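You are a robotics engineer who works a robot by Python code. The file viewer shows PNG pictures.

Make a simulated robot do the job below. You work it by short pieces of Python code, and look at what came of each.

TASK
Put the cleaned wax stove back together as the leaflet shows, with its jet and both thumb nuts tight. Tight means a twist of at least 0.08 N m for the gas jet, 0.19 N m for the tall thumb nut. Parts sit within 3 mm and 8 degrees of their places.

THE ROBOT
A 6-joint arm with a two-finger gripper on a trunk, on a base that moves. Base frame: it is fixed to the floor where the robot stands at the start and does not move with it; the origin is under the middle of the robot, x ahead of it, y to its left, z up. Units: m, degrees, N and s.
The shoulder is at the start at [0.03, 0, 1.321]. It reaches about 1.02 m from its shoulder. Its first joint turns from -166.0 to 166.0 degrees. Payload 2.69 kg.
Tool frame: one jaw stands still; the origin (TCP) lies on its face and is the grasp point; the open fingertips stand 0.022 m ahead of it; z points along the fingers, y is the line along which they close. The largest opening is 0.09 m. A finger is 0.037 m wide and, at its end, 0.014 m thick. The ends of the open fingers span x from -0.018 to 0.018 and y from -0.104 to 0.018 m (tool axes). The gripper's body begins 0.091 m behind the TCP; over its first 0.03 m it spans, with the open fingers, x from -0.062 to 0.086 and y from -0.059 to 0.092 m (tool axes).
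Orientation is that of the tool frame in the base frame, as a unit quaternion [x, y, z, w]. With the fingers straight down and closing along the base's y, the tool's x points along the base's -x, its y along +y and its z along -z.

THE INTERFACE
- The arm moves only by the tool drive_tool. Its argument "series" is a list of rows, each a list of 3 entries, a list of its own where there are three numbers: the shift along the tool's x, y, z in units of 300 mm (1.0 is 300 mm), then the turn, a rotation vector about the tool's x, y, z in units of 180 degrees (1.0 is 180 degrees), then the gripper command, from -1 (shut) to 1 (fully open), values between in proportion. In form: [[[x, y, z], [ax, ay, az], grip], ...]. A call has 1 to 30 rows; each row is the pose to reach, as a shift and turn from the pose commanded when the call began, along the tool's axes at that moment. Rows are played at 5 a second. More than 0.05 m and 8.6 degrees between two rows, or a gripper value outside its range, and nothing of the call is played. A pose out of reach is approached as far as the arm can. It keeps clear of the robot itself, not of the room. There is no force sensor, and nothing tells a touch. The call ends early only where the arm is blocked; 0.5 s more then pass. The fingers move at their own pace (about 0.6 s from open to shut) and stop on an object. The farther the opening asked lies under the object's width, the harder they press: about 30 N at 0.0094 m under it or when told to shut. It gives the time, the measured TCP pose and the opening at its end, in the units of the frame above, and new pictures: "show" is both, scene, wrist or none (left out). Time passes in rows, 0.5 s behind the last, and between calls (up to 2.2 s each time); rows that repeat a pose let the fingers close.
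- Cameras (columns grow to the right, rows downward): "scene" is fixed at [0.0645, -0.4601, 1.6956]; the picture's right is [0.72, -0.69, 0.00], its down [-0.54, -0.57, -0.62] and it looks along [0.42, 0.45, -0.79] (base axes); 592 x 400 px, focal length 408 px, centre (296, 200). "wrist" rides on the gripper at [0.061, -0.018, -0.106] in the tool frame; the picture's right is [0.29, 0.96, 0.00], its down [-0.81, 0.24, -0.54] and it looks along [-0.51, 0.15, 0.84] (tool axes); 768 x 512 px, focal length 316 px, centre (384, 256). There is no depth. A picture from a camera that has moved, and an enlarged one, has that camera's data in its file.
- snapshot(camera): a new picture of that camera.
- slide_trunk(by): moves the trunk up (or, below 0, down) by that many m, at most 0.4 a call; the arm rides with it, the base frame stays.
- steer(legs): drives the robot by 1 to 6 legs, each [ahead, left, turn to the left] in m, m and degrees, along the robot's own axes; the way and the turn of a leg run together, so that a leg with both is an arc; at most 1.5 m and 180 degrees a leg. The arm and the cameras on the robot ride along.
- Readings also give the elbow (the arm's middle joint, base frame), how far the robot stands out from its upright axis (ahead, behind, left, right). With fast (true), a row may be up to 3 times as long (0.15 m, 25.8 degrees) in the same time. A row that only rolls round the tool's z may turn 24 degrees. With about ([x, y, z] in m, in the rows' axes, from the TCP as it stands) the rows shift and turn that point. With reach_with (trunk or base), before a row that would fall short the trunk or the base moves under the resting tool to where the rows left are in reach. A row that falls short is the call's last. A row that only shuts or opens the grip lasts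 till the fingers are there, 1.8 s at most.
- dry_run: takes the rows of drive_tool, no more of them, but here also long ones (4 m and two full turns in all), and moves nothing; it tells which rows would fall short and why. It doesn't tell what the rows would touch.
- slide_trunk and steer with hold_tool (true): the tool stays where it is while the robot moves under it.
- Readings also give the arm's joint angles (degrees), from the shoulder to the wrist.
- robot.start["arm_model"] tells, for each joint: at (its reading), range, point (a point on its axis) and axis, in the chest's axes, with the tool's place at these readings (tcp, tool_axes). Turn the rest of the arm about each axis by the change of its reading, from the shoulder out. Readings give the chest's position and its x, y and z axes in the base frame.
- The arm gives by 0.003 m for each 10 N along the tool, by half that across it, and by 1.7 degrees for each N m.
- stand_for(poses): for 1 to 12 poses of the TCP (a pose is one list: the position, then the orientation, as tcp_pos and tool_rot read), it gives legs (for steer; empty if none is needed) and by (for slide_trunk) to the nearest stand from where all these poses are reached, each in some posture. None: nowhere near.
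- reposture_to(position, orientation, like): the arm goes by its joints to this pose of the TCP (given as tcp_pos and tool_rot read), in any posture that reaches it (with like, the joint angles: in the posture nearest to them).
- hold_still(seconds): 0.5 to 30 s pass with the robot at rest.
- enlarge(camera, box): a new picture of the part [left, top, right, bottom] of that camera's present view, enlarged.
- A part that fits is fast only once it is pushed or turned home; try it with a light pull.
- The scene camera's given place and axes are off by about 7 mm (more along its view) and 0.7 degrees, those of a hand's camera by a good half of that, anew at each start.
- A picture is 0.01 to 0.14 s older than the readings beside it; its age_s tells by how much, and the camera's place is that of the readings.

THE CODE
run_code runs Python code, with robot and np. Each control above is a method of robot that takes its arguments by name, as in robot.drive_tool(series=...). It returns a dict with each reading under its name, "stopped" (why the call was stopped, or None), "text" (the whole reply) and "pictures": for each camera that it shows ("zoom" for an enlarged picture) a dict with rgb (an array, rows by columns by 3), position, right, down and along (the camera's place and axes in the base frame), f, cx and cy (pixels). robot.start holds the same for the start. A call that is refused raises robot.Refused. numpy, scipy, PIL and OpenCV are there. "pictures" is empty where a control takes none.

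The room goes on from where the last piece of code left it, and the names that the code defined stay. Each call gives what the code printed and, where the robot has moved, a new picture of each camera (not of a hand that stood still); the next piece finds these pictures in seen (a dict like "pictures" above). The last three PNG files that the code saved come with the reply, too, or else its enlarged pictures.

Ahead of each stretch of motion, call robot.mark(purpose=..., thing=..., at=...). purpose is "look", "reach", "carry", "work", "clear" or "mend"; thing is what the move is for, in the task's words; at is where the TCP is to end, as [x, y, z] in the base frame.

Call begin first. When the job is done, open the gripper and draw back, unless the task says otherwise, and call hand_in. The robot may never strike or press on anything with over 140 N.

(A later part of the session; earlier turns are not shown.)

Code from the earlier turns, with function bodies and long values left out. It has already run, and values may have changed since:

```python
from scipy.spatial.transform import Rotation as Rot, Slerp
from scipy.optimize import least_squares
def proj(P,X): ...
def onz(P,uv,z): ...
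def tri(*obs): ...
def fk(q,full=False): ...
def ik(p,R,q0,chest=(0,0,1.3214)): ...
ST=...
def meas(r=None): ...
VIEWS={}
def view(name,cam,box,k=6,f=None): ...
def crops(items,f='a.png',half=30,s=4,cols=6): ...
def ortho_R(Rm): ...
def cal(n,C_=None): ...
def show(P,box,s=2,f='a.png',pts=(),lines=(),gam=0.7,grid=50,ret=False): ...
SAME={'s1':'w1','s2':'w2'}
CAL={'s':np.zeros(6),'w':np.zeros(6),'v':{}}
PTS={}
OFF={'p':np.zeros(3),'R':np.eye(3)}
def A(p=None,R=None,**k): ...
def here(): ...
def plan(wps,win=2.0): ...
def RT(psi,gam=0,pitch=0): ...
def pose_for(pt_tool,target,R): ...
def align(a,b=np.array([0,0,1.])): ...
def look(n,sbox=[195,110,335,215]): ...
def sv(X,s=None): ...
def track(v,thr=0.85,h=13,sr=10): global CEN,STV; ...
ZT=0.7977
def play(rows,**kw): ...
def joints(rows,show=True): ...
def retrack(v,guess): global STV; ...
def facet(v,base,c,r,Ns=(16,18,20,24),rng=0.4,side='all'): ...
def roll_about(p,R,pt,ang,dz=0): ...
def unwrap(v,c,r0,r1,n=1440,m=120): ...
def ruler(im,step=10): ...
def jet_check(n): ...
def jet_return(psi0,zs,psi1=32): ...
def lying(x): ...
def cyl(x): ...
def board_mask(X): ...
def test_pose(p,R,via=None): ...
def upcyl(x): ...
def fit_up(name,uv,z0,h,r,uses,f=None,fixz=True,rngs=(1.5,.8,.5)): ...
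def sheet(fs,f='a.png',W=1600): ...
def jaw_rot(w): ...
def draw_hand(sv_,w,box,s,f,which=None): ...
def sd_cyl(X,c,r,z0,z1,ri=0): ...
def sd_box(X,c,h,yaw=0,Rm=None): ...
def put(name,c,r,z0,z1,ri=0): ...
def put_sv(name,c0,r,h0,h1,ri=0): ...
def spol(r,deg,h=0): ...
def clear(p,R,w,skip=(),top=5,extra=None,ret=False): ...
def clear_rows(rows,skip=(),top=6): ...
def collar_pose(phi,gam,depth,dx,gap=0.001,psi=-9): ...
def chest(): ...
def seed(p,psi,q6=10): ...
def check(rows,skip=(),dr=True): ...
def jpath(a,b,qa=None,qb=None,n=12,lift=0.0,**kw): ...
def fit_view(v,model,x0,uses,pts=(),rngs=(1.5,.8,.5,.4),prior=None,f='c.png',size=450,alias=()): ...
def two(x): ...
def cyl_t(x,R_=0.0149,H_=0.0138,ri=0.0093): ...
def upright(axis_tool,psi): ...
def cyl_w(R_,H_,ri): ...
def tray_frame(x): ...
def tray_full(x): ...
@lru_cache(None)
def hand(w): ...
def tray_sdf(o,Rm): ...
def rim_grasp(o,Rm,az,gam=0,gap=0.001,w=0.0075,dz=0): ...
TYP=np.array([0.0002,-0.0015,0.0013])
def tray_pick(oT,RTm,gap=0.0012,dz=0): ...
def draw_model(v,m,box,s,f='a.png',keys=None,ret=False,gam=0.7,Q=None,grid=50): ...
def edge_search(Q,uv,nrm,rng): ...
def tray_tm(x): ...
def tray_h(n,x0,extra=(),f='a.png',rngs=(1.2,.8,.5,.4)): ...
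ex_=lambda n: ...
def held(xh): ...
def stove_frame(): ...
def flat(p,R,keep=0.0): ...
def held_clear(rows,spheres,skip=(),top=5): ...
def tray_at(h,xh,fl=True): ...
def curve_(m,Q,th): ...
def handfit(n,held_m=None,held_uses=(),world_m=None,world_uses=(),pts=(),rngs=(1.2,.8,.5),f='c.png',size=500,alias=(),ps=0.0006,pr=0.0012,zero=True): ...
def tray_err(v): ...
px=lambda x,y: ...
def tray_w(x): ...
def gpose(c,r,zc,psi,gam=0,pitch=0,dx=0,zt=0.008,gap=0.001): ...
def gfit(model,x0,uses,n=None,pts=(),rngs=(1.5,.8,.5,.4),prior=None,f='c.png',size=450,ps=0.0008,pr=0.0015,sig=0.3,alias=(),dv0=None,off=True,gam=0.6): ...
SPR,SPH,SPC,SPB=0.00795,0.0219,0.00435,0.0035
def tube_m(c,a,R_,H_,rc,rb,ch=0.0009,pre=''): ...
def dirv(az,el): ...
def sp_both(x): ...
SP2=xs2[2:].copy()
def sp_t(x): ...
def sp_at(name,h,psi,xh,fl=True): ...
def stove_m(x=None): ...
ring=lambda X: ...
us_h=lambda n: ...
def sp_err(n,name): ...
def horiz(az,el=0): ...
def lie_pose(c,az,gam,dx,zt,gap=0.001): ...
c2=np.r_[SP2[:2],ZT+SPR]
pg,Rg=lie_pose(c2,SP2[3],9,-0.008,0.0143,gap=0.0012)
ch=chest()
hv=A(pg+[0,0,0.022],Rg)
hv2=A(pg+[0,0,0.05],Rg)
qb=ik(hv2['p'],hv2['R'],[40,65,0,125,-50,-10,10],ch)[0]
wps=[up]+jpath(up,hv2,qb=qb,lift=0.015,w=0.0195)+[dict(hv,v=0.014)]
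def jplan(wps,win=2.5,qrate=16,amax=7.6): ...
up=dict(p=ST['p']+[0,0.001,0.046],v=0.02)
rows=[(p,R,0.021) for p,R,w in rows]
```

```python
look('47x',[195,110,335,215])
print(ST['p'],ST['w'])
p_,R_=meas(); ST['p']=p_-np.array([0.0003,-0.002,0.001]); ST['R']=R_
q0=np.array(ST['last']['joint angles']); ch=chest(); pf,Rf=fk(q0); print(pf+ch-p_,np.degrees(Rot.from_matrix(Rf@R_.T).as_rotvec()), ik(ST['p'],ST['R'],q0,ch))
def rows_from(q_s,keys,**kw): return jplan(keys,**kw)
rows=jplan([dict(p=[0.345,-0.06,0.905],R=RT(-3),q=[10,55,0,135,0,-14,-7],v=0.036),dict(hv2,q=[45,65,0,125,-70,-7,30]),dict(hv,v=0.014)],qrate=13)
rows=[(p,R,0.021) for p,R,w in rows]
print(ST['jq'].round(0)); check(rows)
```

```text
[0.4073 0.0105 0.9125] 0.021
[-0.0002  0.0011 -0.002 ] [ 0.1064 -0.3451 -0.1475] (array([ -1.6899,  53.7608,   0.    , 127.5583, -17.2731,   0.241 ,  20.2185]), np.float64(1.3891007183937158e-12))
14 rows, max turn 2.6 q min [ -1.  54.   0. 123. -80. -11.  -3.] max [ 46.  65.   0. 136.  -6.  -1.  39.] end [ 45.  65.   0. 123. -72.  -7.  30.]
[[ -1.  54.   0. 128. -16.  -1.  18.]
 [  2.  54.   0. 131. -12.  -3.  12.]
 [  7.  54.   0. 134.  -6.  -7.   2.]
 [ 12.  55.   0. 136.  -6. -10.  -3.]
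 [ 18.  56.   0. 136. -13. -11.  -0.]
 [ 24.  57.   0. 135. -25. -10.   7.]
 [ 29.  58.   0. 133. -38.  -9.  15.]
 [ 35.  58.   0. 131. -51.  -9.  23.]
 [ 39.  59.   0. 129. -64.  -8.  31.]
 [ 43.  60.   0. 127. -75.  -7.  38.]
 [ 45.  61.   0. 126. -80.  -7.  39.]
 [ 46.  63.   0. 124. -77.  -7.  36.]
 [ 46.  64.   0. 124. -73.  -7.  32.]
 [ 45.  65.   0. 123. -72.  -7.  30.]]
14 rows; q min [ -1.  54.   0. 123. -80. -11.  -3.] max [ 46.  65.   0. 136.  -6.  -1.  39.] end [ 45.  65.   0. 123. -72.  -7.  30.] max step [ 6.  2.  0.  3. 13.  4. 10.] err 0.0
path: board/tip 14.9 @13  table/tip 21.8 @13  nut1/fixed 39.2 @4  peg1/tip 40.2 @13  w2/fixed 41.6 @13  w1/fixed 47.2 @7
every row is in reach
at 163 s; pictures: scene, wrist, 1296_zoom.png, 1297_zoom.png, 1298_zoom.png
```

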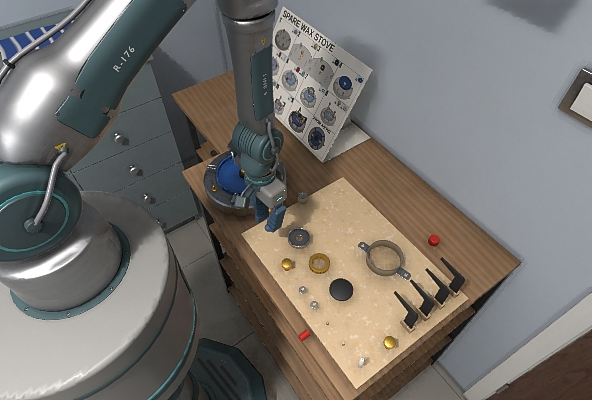

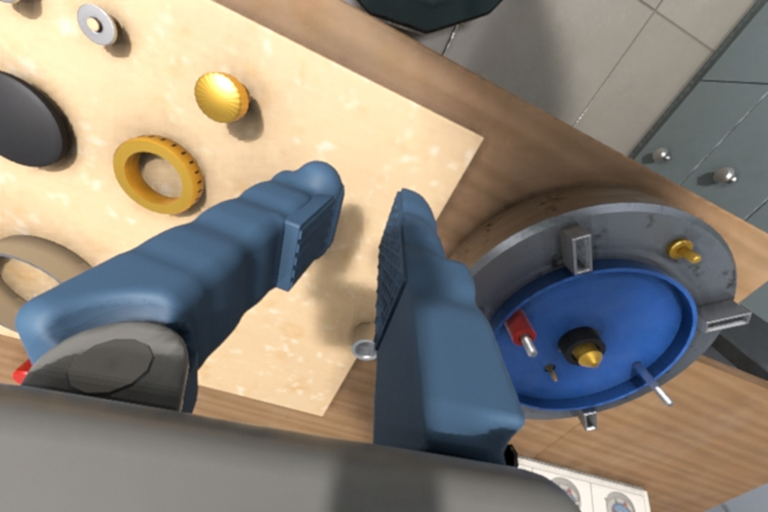

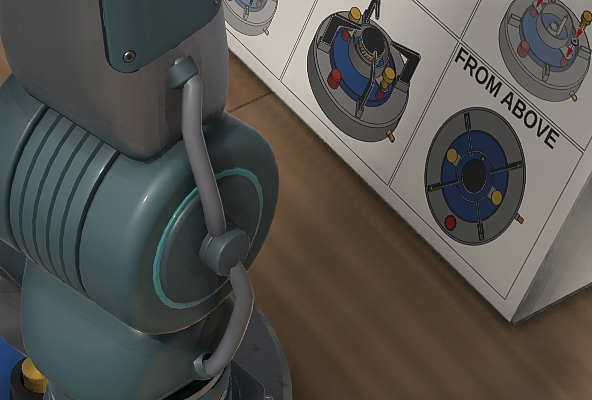

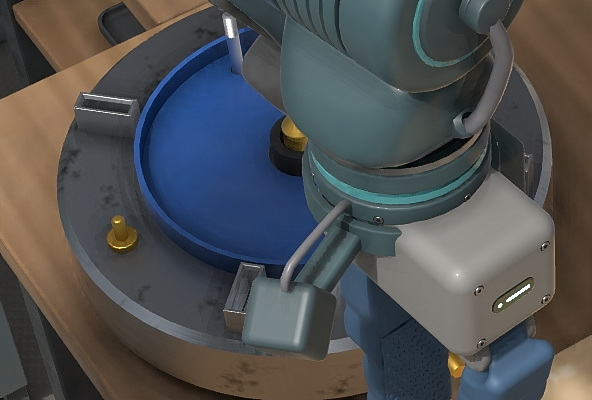

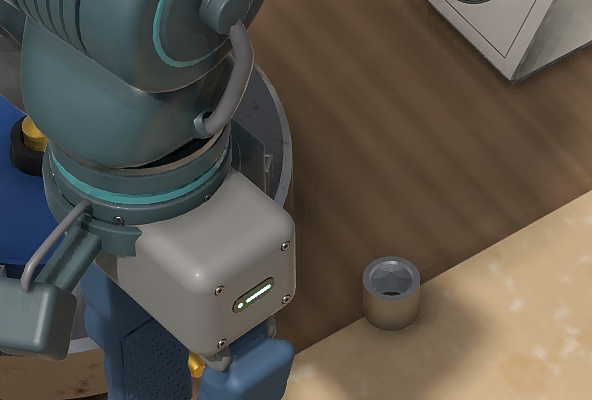

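```python
rr=[(rows[1][0]*0.7+ST['p']*0.3,ST['R'],0.021),(rows[2][0]*0.7+rows[1][0]*0.3,ST['R'],0.021),(rows[3][0]*0.7+rows[2][0]*0.3,rows[3][1],0.021),(rows[4][0]*0.8+rows[3][0]*0.2,rows[4][1],0.021)]+rows[5:]
check(rr)
robot.mark(purpose='reach',thing='spacer',at=[float(v) for v in pg])
play(rr); look('47',[250,270,360,390]); CAL['v']['w47']=np.r_[0,0.002,0,0,0,0]
def sp_l(x): return tube_m(x[:3],dirv(x[3],x[4]),SPR,SPH,SPC,SPB)
draw_model('w47',sp_l(SP2),[0,0,2304,1536],0.6,'a.png',grid=200); show('s47',[0,0,660,720],1.2,'b.png')
```

```text
13 rows; q min [  1.  54.   0. 123. -80. -11.  -6.] max [ 46.  65.   0. 136.   4.  -2.  39.] end [ 45.  65.   0. 123. -72.  -7.  30.] max step [ 7.  2.  0.  3. 13.  4.  8.] err 0.0
path: board/tip 14.9 @12  table/tip 21.8 @12  nut1/fixed 39.6 @3  peg1/tip 40.2 @12  w2/fixed 41.6 @12  w1/fixed 47.2 @6
every row is in reach
t 166.3 tcp [ 0.2912 -0.226   0.8458] yaw -4.7 open 0.0213 | meas-cmd mm [-4.2 -0.1  3.1] deg [ 0.41  0.01 -0.01] q [45.8, 64.8, 0.0, 123.8, -70.4, -7.4, 28.7]
at 166 s; pictures: scene, wrist, a.png, b.png
```

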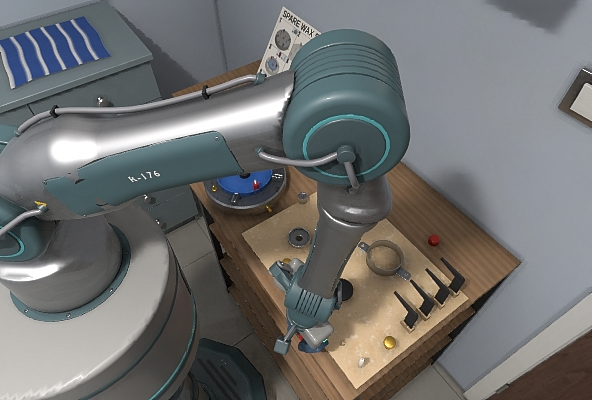

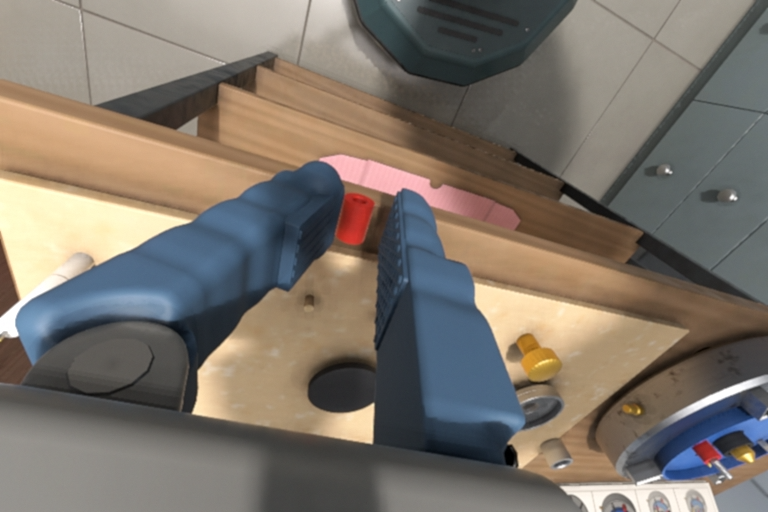

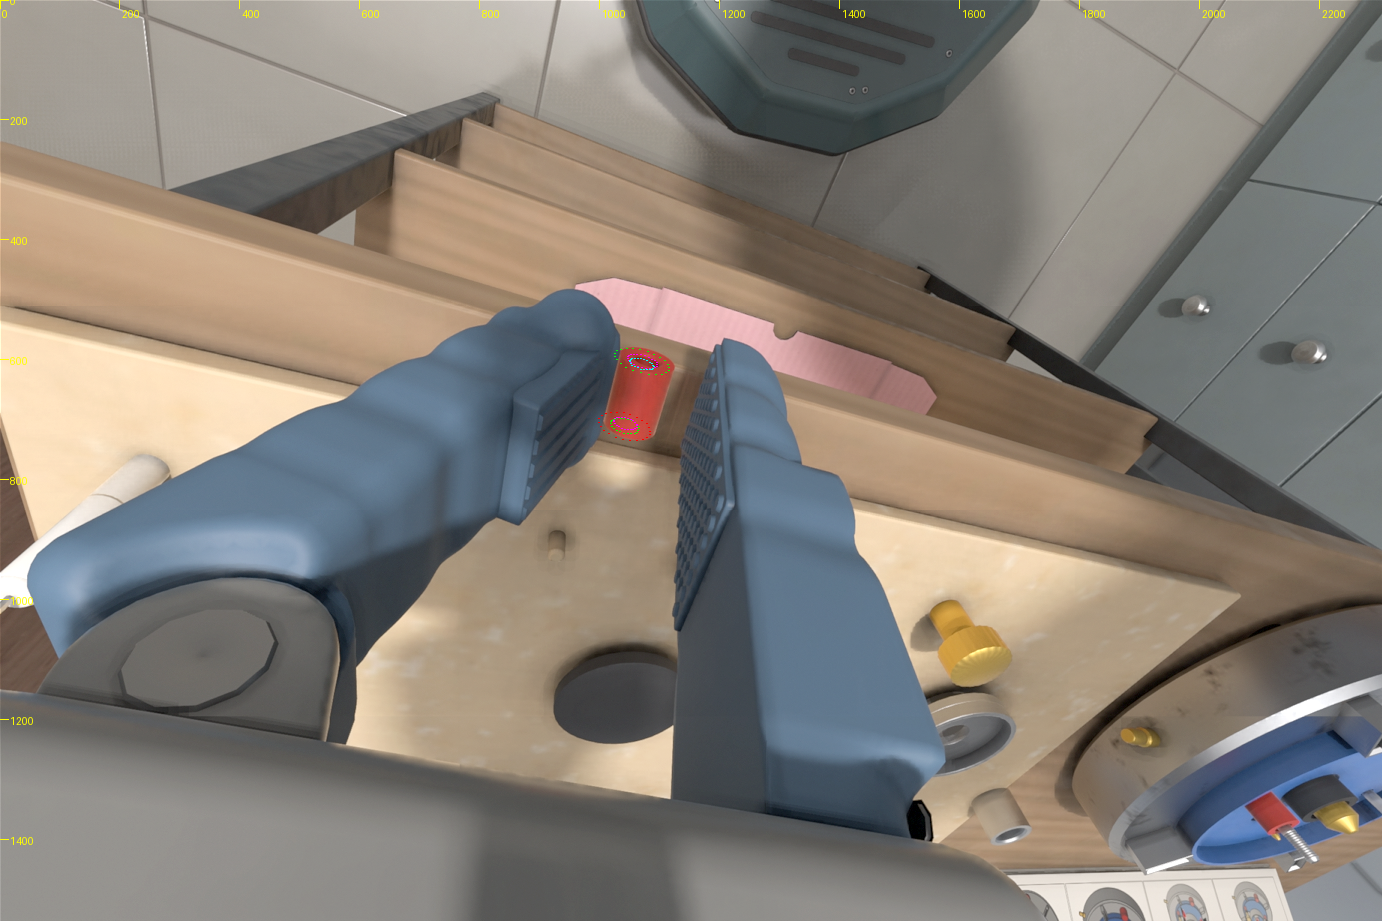

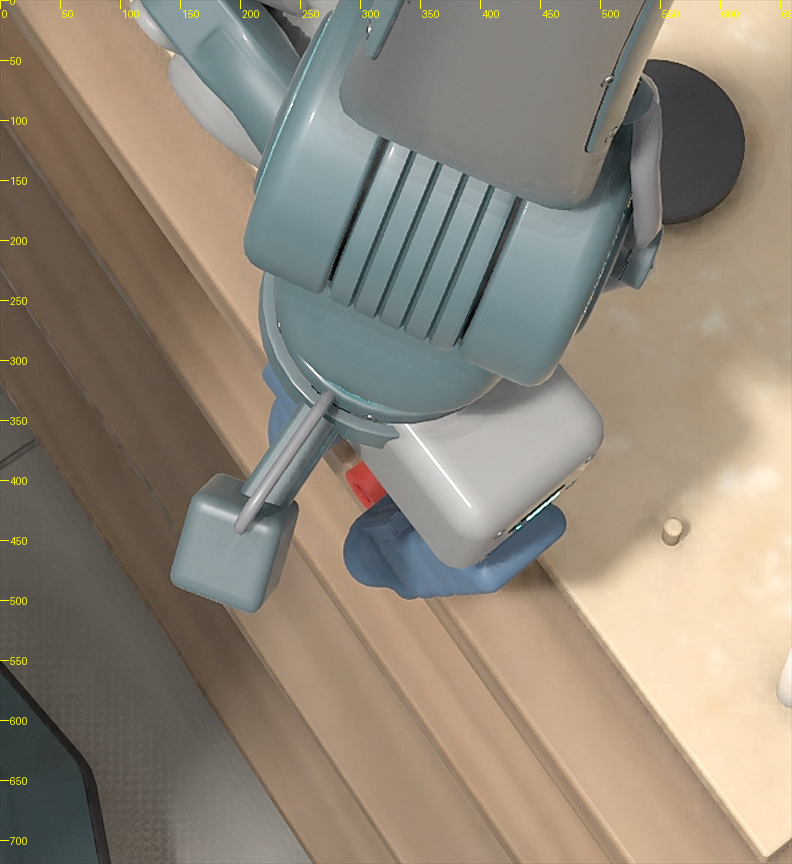

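```python
ST['p']=meas()[0]-np.array([0.0005,-0.002,0.001]); VIEWS['w47']['cmd']=(ST['p'].copy(),ST['R'].copy())
view('z47','wrist',[325,180,390,255],6); VIEWS['z47']['cmd']=VIEWS['w47']['cmd']
us=[('w41','top','all'),('w41','ch','all'),('w41','side','all'),('w41','bot','near'),('s41','top','all'),('s41','side','all'),('s41','bot','near'),
    ('z47','top','all'),('z47','ch','all'),('z47','side','all'),('z47','bot','near')]
SP2b=gfit(sp_l,SP2,us,'47',alias=('z47',),dv0=[0,0.001,0,0,0,0],ps=0.0015,prior=lambda x:[x[4]/0.002],size=520)
print(np.degrees(SP2b[3:]))
# table height near by: peg foot and board edge
print(SP2b[2]-SPR)
```

```text
fit [ 0.3038 -0.2339  0.8046  3.0598 -0.0006] res 0.021 dv [ 1.2   0.78 -1.03] [ 0.    0.01 -0.  ]
OFF [ 1.97 -1.25 -0.12] [0.38 0.1  0.01]
[175.3124  -0.0323]
0.7966089976912664
at 166 s; pictures: c.png
```

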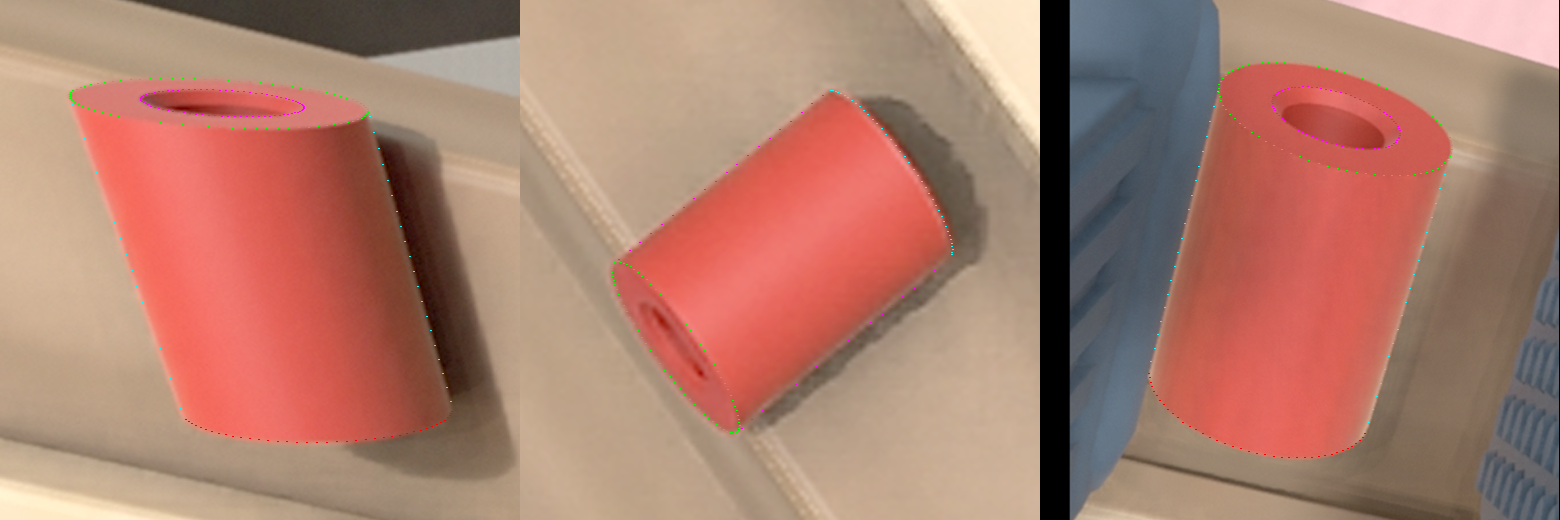

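```python
SP2=SP2b; pg,Rg=lie_pose(SP2[:3],SP2[3],9,-0.008,0.0148,gap=0.0012); print(here()[0],pg)
rows=plan([A(pg+[0,0,0.014],Rg,v=0.006),A(pg,Rg,v=0.006)]); joints(rows); play(rows)
look('48',[250,270,360,390]); view('z48','wrist',[325,190,390,275],6); SAME['z48']='w48'
us=[('z48','top','all'),('z48','ch','all'),('z48','side','all'),('z48','bot','near')]
xh=gfit(sp_l,[-0.008,-0.0092,0.0148,0,0],[('t:'+a,b,c) for a,b,c in us],rngs=(2,1.2,.8,.5,.4),size=700); print(np.degrees(xh[3:]))
```

```text
[ 0.2927 -0.2253  0.8447] [ 0.2963 -0.2265  0.8206]
7 rows; q min [ 45.  64.   0. 122. -64.  -8.  15.] max [ 46.  68.   0. 125. -56.  -7.  23.] end [ 45.  68.   0. 122. -56.  -8.  15.] max step [0. 1. 0. 1. 2. 0. 2.] err 0.0
t 167.9 tcp [ 0.294  -0.2279  0.8219] yaw -4.7 open 0.0213 | meas-cmd mm [-0.4 -2.6  1.2] deg [-0.01  0.03 -0.03] q [45.3, 68.3, 0.0, 121.5, -57.0, -7.9, 15.8] 
fit [-0.0087 -0.0098  0.0148  0.0013  0.0024] res 0.017
[0.0735 0.1387]
at 168 s; pictures: scene, wrist, c.png
```

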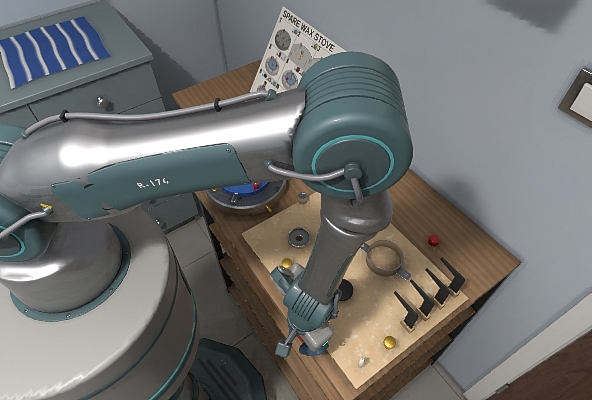

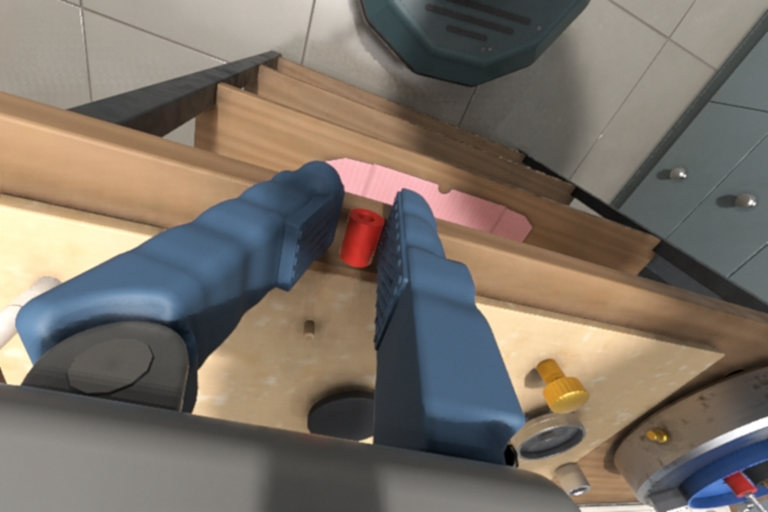

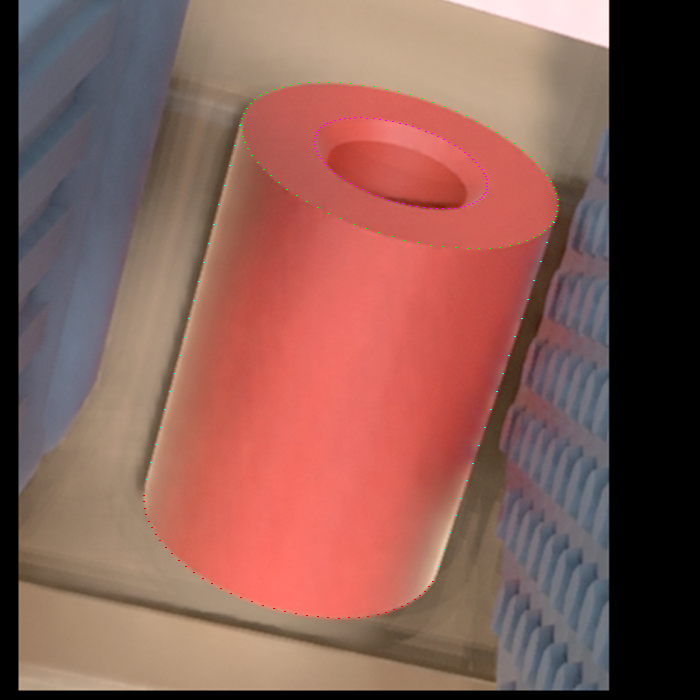

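```python
R1=ST['R']; p0=ST['p'].copy(); d=lambda mm:p0+[0,0,-mm/1000]+R1[:,1]*-0.0004
play([(d(1.0),R1,0.0175),(d(2.2),R1,0.0175),(d(2.6),R1,0.014),(d(2.6),R1,0.0105),(d(2.6),R1,0.0105)])
def spl_h(n,xh,f='c.png'):
    look(n,[250,270,360,390]); view('z'+n,'wrist',[325,190,390,275],6); SAME['z'+n]='w'+n
    us=[('z'+n,'top','all'),('z'+n,'ch','all'),('z'+n,'side','all'),('z'+n,'bot',(-60,60))]
    xh=gfit(sp_l,xh,[('t:'+a,b,c) for a,b,c in us],rngs=(2,1.2,.8,.5,.4),size=700,f=f); print(np.degrees(xh[3:])); return xh
xh=spl_h('49',xh+[0,0.0025,-0.001,0,0])
```

```text
t 169.3 tcp [ 0.2939 -0.2279  0.8219] yaw -4.6 open 0.0135 | meas-cmd mm [-0.4 -2.2  3.8] deg [ 0.09 -0.22  0.07] q [45.4, 68.3, 0.0, 121.5, -56.5, -8.1, 15.2] 
fit [-0.0087 -0.0077  0.0145 -0.0017  0.003 ] res 0.019
[-0.1002  0.1709]
at 169 s; pictures: scene, wrist, c.png
```

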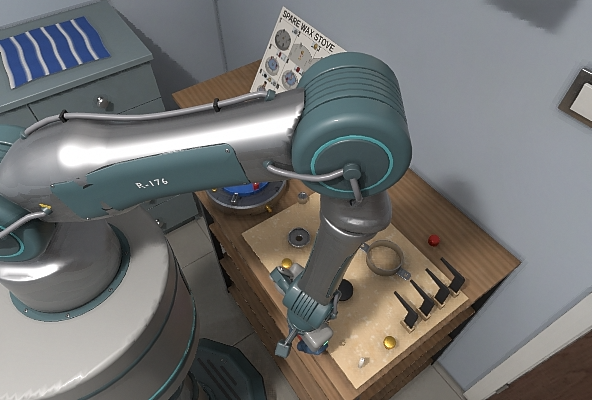

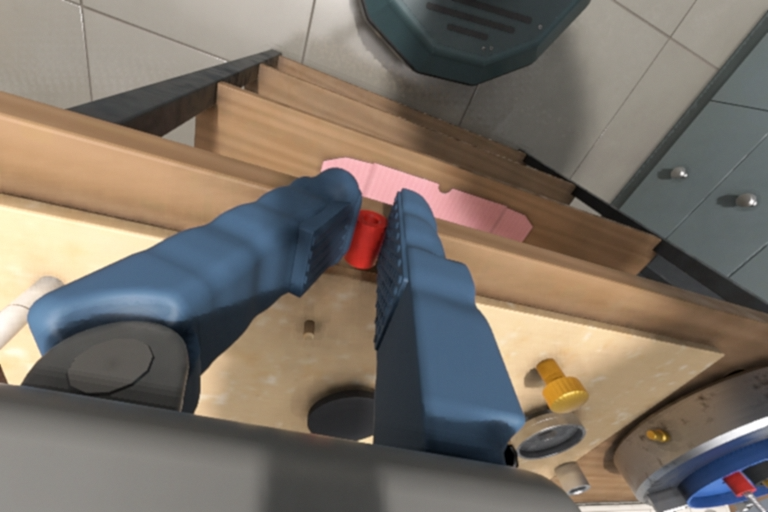

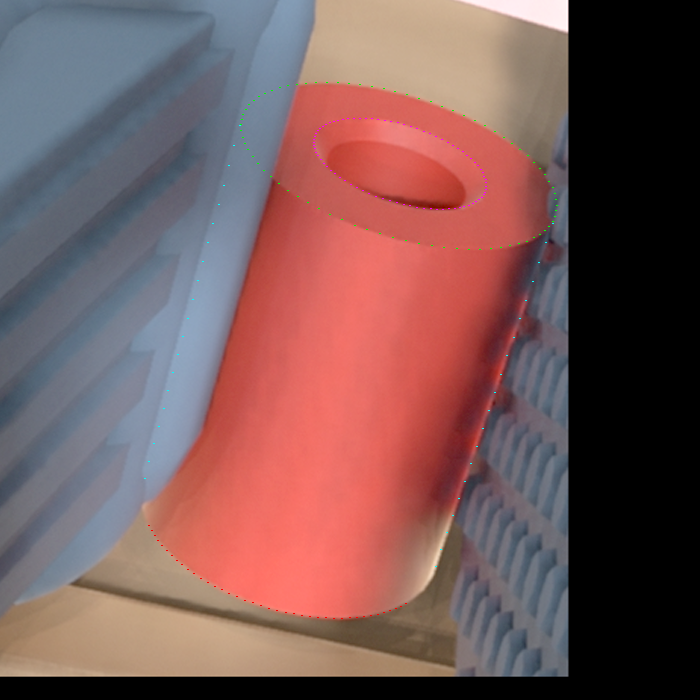

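```python
def spL_at(h,az,xh):
    s=sv(PTS['studL']); R=horiz(az); R=align(R@dirv(xh[3],xh[4]))@R
    return pose_for(xh[:3],[s[0],s[1],0.8448+h+SPH/2],R),R
ch=chest()
for az in (-35,-40,-45,-50,-55,-60,-65):
    p,R=spL_at(0.014,az,xh); q,e=ik(p,R,[-55,95,0,70,-80,95,-10],ch); print(az,q.round(0),round(e,2),end=' '); clear(p,R,0.021,top=5)
print(tri((cal('w47'),(2182,588)),(cal('w41'),(2215,405))),tri((cal('w47'),(2182,588)),(cal('w47x'),(2175,527))))
Q=cal('w44'); print('table corner',onz(Q,(2255,324),ZT),onz(Q,(1995,612),ZT),onz(Q,(1842,783),ZT),onz(Q,(2304,924),ZT))
```

```text
-35 [-57.  94.   0.  82. -88.  90.  -4.] 0.0 sock1/fixed 2.1  studL/fixed 4.5  trayw/fixed 6.2  table/box 13.3  stove/tip 14.1
-40 [-57.  95.   0.  77. -83.  91.  -8.] 0.0 sock1/fixed 2.1  studL/fixed 4.5  trayw/fixed 6.2  table/box 13.3  stove/tip 14.1
-45 [-57.  96.   0.  73. -79.  93. -11.] 0.0 sock1/fixed 2.1  studL/fixed 4.5  trayw/tip 5.9  table/box 13.3  stove/tip 14.1
-50 [-56.  97.   0.  68. -74.  94. -15.] 0.0 studL/fixed 4.5  sock1/fixed 5.0  trayw/tip 5.5  table/box 13.3  stove/tip 14.1
-55 [-56.  99.   0.  62. -71.  97. -18.] 0.0 studL/fixed 4.5  trayw/tip 4.9  sock1/fixed 10.3  table/box 13.3  trayf/tip 13.7
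-60 [-55. 100.   0.  56. -67. 100. -21.] 0.0 trayw/tip 4.4  studL/fixed 4.5  table/box 13.3  trayf/tip 13.4  stove/tip 14.1
-65 [-54. 103.   0.  50. -64. 103. -25.] 0.0 trayw/tip 3.8  studL/fixed 4.5  table/wrist 12.3  trayf/tip 13.0  stove/tip 14.1
(array([0.2909, 0.2164, 0.6696]), [5.06, 5.06]) (array([0.3519, 0.7565, 0.3489]), [0.95, 0.95])
table corner [0.386  0.3667 0.7977] [0.4575 0.3567 0.7977] [0.5134 0.3492 0.7977] [0.532  0.5239 0.7977]
at 169 s; pictures: none, as the robot has not moved
```

```python
def fix_sing(rows,lim=2.5):
    """drop rows that land on the straight wrist if the neighbours are near enough"""
    JQ=ST['jq']; print('q6',JQ[:,5].round(1)[:12]); return rows
OFF['p']=TYP.copy(); OFF['R']=np.eye(3)
AZ=-55
ph,Rh=spL_at(0.0375+0.008,AZ,xh)
lift=[dict(p=ST['p']+[0,0,0.008],v=0.006),dict(p=ST['p']+[-0.002,0,0.03],v=0.014)]
rows0=plan(lift,win=2); joints(rows0); print(ph)
robot.mark(purpose='carry',thing='spacer',at=[float(v) for v in spL_at(0.012,AZ,xh)[0]])
play(rows0); xh=spl_h('50',xh)
```

```text
5 rows; q min [ 45.  64.   0. 122. -65.  -8.  15.] max [ 46.  68.   0. 125. -57.  -7.  24.] end [ 46.  64.   0. 125. -65.  -7.  24.] max step [0. 2. 0. 1. 3. 0. 3.] err 0.0
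[0.4845 0.2629 0.9099]
t 170.6 tcp [ 0.2943 -0.2277  0.8485] yaw -4.6 open 0.0135 | meas-cmd mm [ 2.  -2.   0.4] deg [-0.02 -0.21  0.07] q [45.5, 64.2, 0.0, 124.3, -63.6, -7.5, 22.3] 
fit [-0.0088 -0.0077  0.0148 -0.001   0.0002] res 0.017
[-0.0547  0.0121]
at 171 s; pictures: scene, wrist, c.png
```

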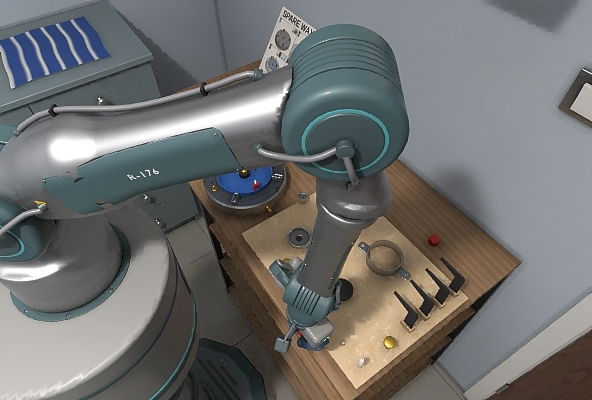

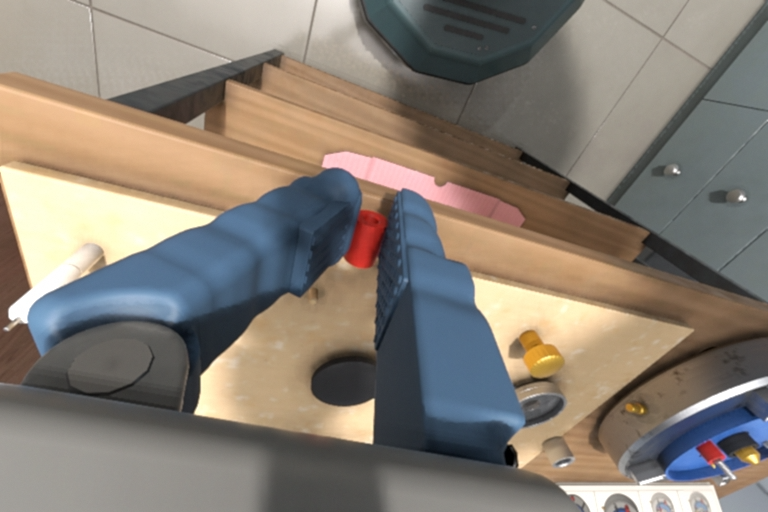

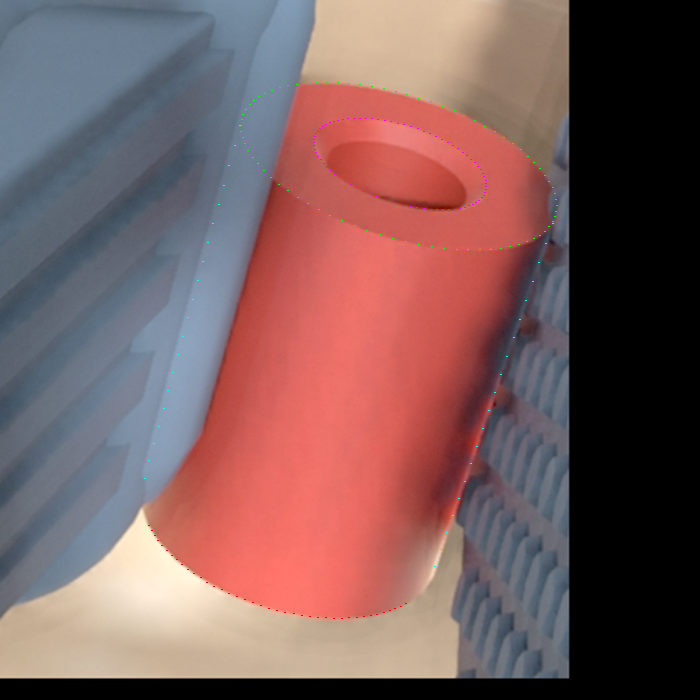

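```python
import io,contextlib
def jbest(wps,wins=np.arange(1.5,3.6,0.15),**kw):
    best=None
    for w in wins:
        with contextlib.redirect_stdout(io.StringIO()): rows=jplan(wps,win=w,**kw)
        m=np.abs(ST['jq'][:,5]).min()
        if best is None or m>best[0]+0.15: best=(m,w)
    print('min |q6| %.1f win %.2f'%best); return jplan(wps,win=best[1],**kw)
ph,Rh=spL_at(0.0375+0.008,AZ,xh)
wps=[dict(p=[0.36,-0.06,0.93],wq=[-66,36,10]),A(ph+[-0.02,-0.03,0.045],horiz(AZ,10),q=[-55,95,0,65,-71,90,-18]),A(ph,Rh,v=0.015)]
rows=jbest(wps); print(ST['jq'].round(0)); check(rows); HS=np.array([[*(xh[:3]+[x,0,0]),0.008] for x in (-0.005,0,0.005)]); held_clear(rows,HS)
```

```text
min |q6| 1.7 win 3.00
33 rows, max turn 7.5 q min [-56.  58.   0.  68. -70.  -7. -17.] max [ 45.  94.   0. 127. -64.  96.  23.] end [-56.  94.   0.  68. -70.  96. -17.]
[[ 45.  64.   0. 125. -64.  -7.  23.]
 [ 42.  63.   0. 125. -64.  -5.  22.]
 [ 39.  62.   0. 126. -65.  -2.  21.]
 [ 34.  61.   0. 126. -65.   2.  20.]
 [ 29.  60.   0. 127. -65.   6.  19.]
 [ 24.  60.   0. 127. -65.   9.  18.]
 [ 18.  59.   0. 127. -65.  13.  17.]
 [ 13.  59.   0. 127. -65.  17.  16.]
 [  8.  58.   0. 127. -65.  20.  15.]
 [  3.  58.   0. 127. -66.  24.  14.]
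 [ -2.  58.   0. 127. -66.  28.  13.]
 [ -7.  58.   0. 126. -66.  31.  11.]
 [-11.  59.   0. 126. -66.  35.  10.]
 [-16.  59.   0. 125. -66.  38.   9.]
 [-21.  61.   0. 124. -66.  42.   7.]
 [-26.  62.   0. 122. -66.  45.   6.]
 [-30.  63.   0. 121. -67.  49.   5.]
 [-34.  64.   0. 119. -67.  52.   3.]
 [-38.  66.   0. 117. -67.  55.   2.]
 [-41.  67.   0. 115. -67.  59.   0.]
 [-44.  69.   0. 112. -67.  62.  -1.]
 [-47.  70.   0. 109. -67.  65.  -3.]
 [-49.  72.   0. 106. -67.  69.  -4.]
 [-51.  73.   0. 103. -68.  72.  -6.]
 [-52.  75.   0. 100. -68.  76.  -7.]
 [-54.  76.   0.  96. -68.  79.  -9.]
 [-55.  78.   0.  92. -68.  82. -10.]
 [-55.  81.   0.  87. -68.  86. -12.]
 [-56.  84.   0.  82. -69.  89. -13.]
 [-56.  88.   0.  77. -69.  92. -15.]
 [-56.  91.   0.  72. -70.  94. -16.]
 [-56.  93.   0.  69. -70.  96. -17.]
 [-56.  94.   0.  68. -70.  96. -17.]]
33 rows; q min [-56.  58.   0.  68. -70.  -7. -17.] max [ 45.  94.   0. 127. -64.  96.  23.] end [-56.  94.   0.  68. -70.  96. -17.] max step [5. 4. 0. 5. 1. 4. 2.] err 0.0
path: studL/tip 10.9 @32  board/fixed 25.1 @0  table/fixed 30.8 @0  trayw/tip 33.7 @32  sock1/fixed 35.7 @32  w2/tip 36.3 @3
every row is in reach
held: studL 5.7 @32  board 23.0 @0  table 29.1 @0  trayw 35.2 @32  w2 35.4 @3
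at 171 s; pictures: scene, wrist
```

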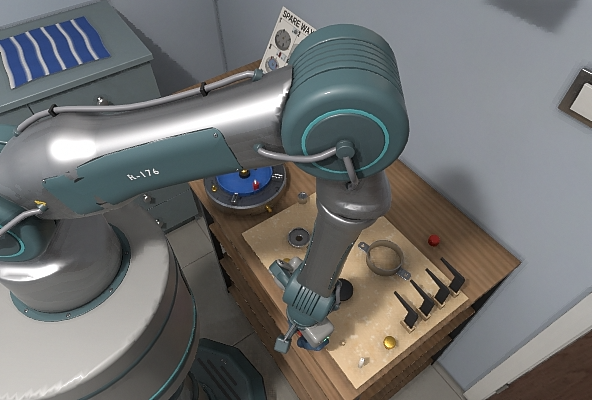

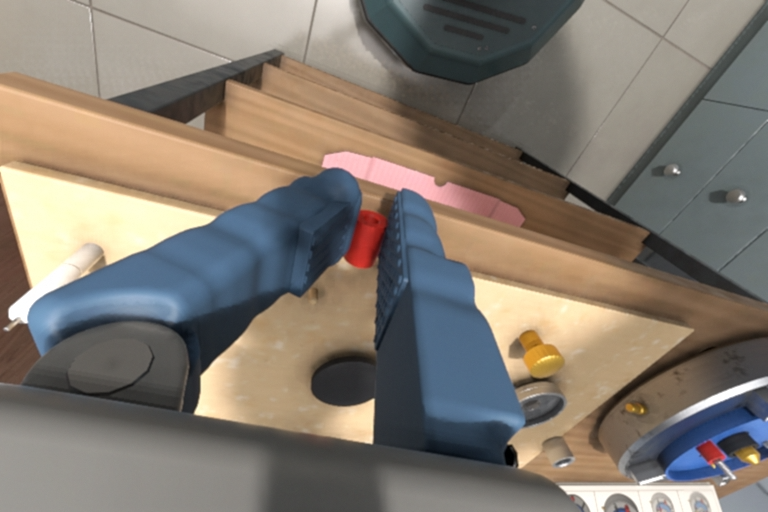

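```python
wps=[dict(p=ST['p']+[0.012,0.02,0.025],wq=[-64,12,21],a=8.3),dict(p=[0.375,-0.03,0.935],wq=[-66,40,10],a=8.3),A(ph+[-0.02,-0.03,0.045],horiz(AZ,10),q=[-55,95,0,65,-71,90,-18],a=8.3),A(ph,Rh,v=0.018,a=8.3)]
rows=jbest(wps,wins=np.arange(1.0,2.6,0.1)); print(ST['jq'][:5].round(1)); check(rows); held_clear(rows,HS)
```

```text
min |q6| 2.4 win 2.50
29 rows, max turn 8.2 q min [-56.  59.   0.  68. -70.  -6. -17.] max [ 45.  94.   0. 126. -64.  96.  23.] end [-56.  94.   0.  68. -70.  96. -17.]
[[ 44.6  63.5   0.  124.9 -64.3  -5.9  22.8]
 [ 41.7  62.7   0.  124.9 -64.3  -2.4  22.5]
 [ 37.1  61.7   0.  124.8 -64.2   3.1  21.9]
 [ 32.1  61.    0.  124.7 -64.1   8.7  21.2]
 [ 26.7  60.5   0.  124.8 -64.2  13.2  20.3]]
29 rows; q min [-56.  59.   0.  68. -70.  -6. -17.] max [ 45.  94.   0. 126. -64.  96.  23.] end [-56.  94.   0.  68. -70.  96. -17.] max step [6. 4. 0. 6. 1. 6. 2.] err 0.0
path: studL/tip 10.9 @28  board/fixed 25.4 @0  table/fixed 31.0 @0  trayw/tip 33.7 @28  sock1/fixed 35.7 @28  stove/box 40.0 @28
every row is in reach
held: studL 5.7 @28  board 23.4 @0  table 29.4 @0  trayw 35.2 @28  w2 40.9 @4
at 171 s; pictures: scene, wrist
```

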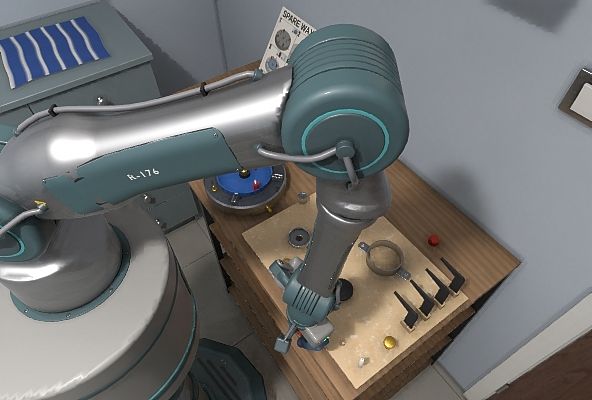

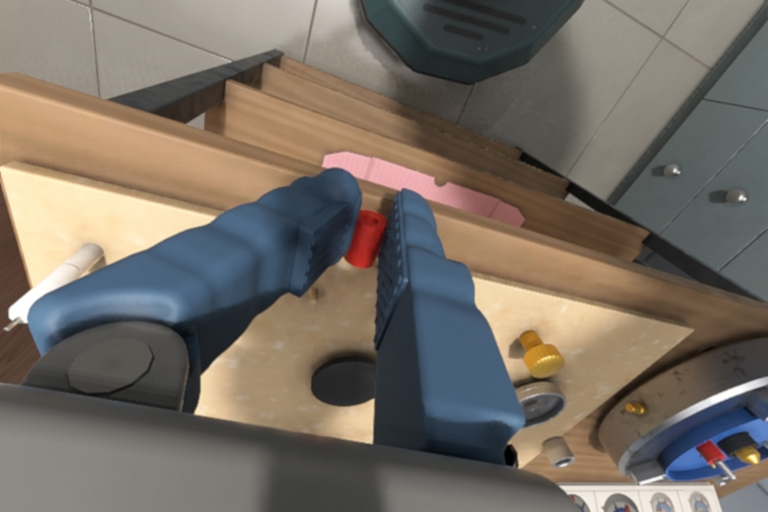

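```python
wps[-1]=A(ph+[0,0,0.004],Rh,v=0.018,a=8.3)
rows=jbest(wps,wins=np.arange(2.0,2.7,0.1)); play(rows)
xh=spl_h('51',xh,f=None); view('s51','scene',[170,100,310,215],6); track('s51')
show('w51',[0,0,2304,1536],0.6,'a.png',grid=200); show('s51',[0,0,840,690],1.5,'b.png',grid=100)
```

```text
min |q6| 2.6 win 2.60
29 rows, max turn 8.2 q min [-56.  59.   0.  69. -70.  -6. -17.] max [ 45.  93.   0. 126. -64.  96.  23.] end [-56.  93.   0.  69. -70.  96. -17.]
t 177.6 tcp [0.4854 0.2631 0.9123] yaw 124.8 open 0.0135 | meas-cmd mm [ 1.3 -1.5 -0.4] deg [-0.02 -0.13 -0.16] q [-55.3, 93.1, 0.0, 69.3, -70.6, 96.2, -16.1] 
fit [-0.0088 -0.0077  0.0149  0.0032 -0.0031] res 0.020
[ 0.1823 -0.1783]
stove shift mm [-10.98 -18.27] turn deg -1.21 36 feat, res 0.19
at 178 s; pictures: scene, wrist, a.png, b.png
```

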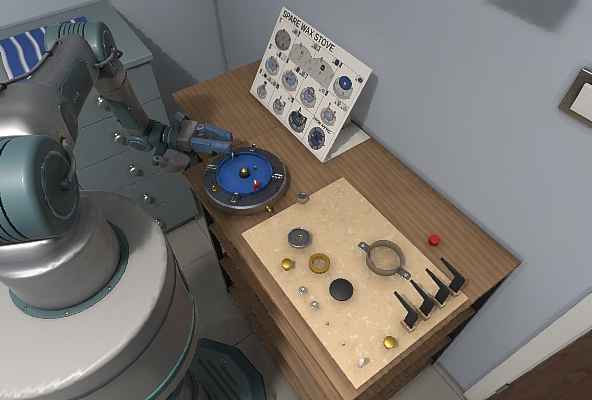

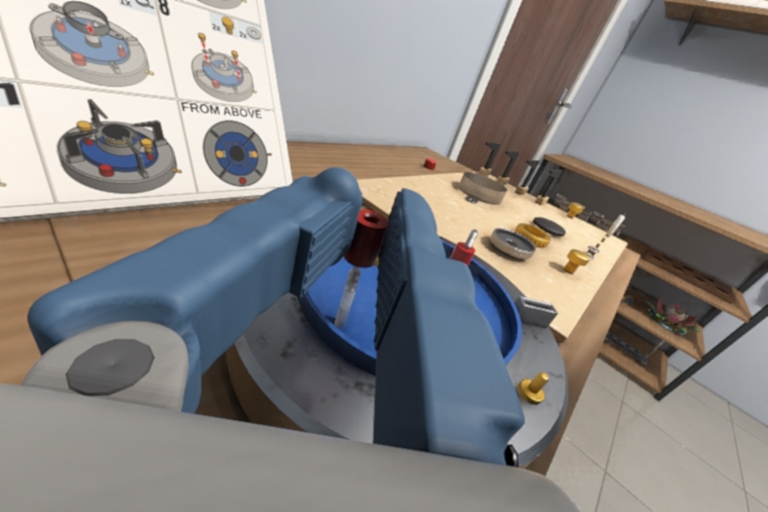

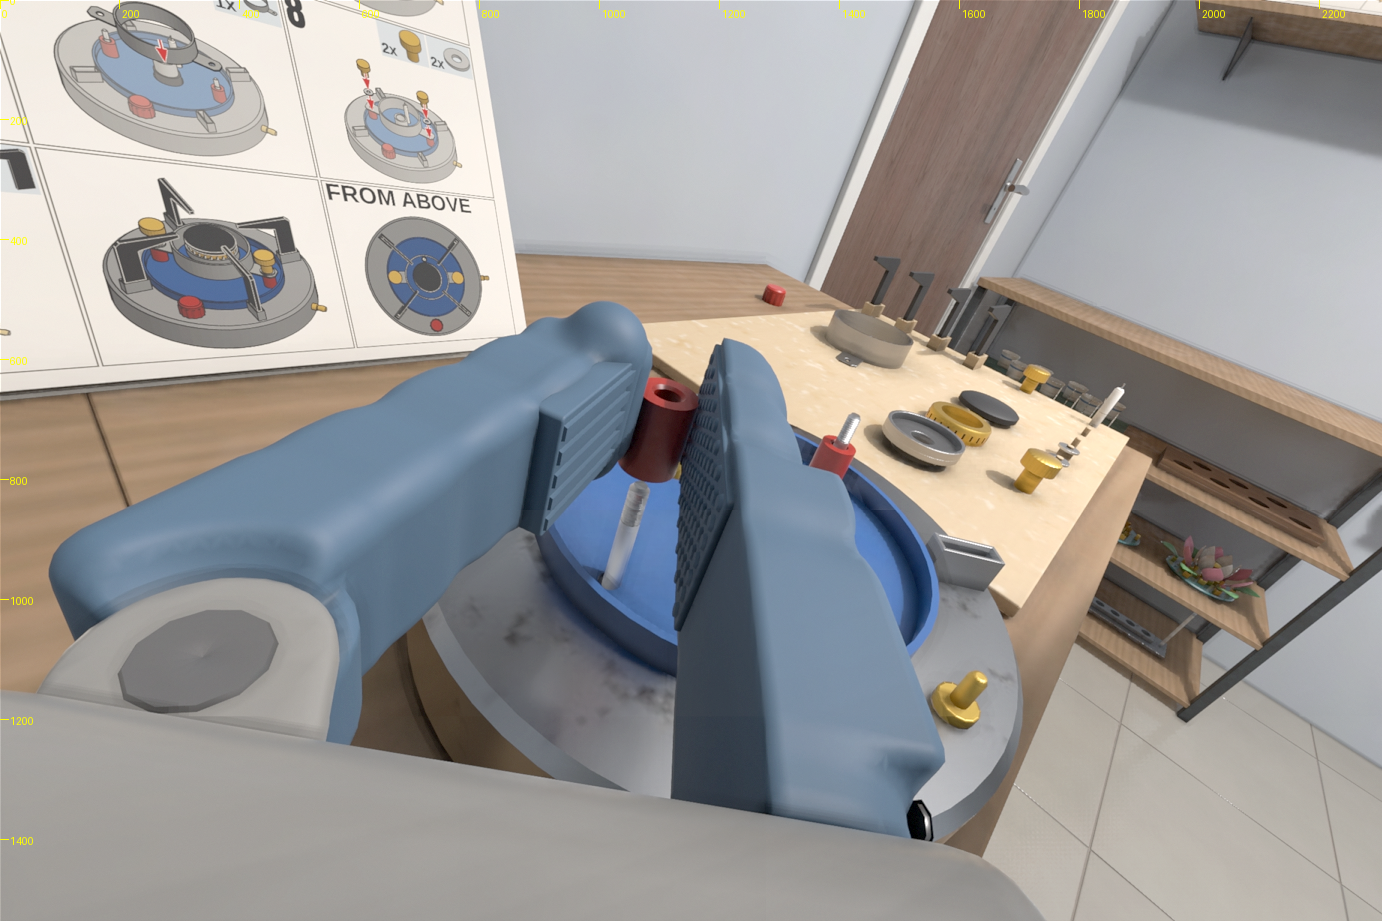

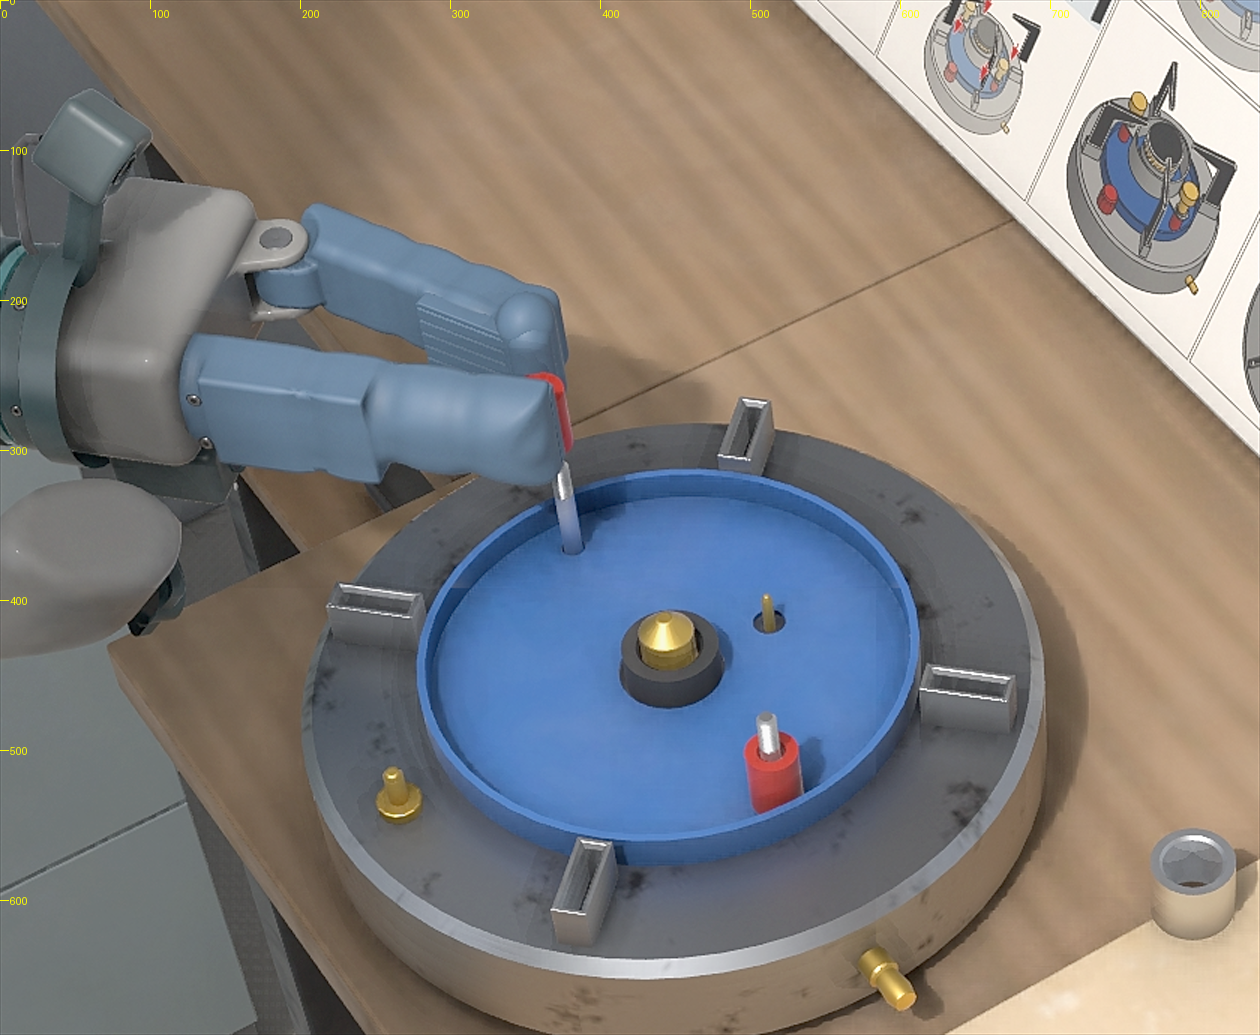

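```python
CAL['v']['w51']=np.zeros(6); Q=cal('w51')
LM={'studL':sv(PTS['studL']),'studR':sv(PTS['studR']),'valve':sv(PTS['valve'])}
crops([(k,'w51',proj(Q,X)) for k,X in LM.items()],half=40,s=6,cols=3)
view('s51b','scene',[120,90,260,200],6); SAME['s51b']='w51'
draw_hand('s51b',0.0135,[0,0,840,660],1.5,None).save('b.png')
view('z51p','wrist',[440,130,640,280],6); show('z51p',[0,0,1200,900],1.3,'c.png',grid=100)
```

```text
at 178 s; pictures: a.png, b.png, c.png
```

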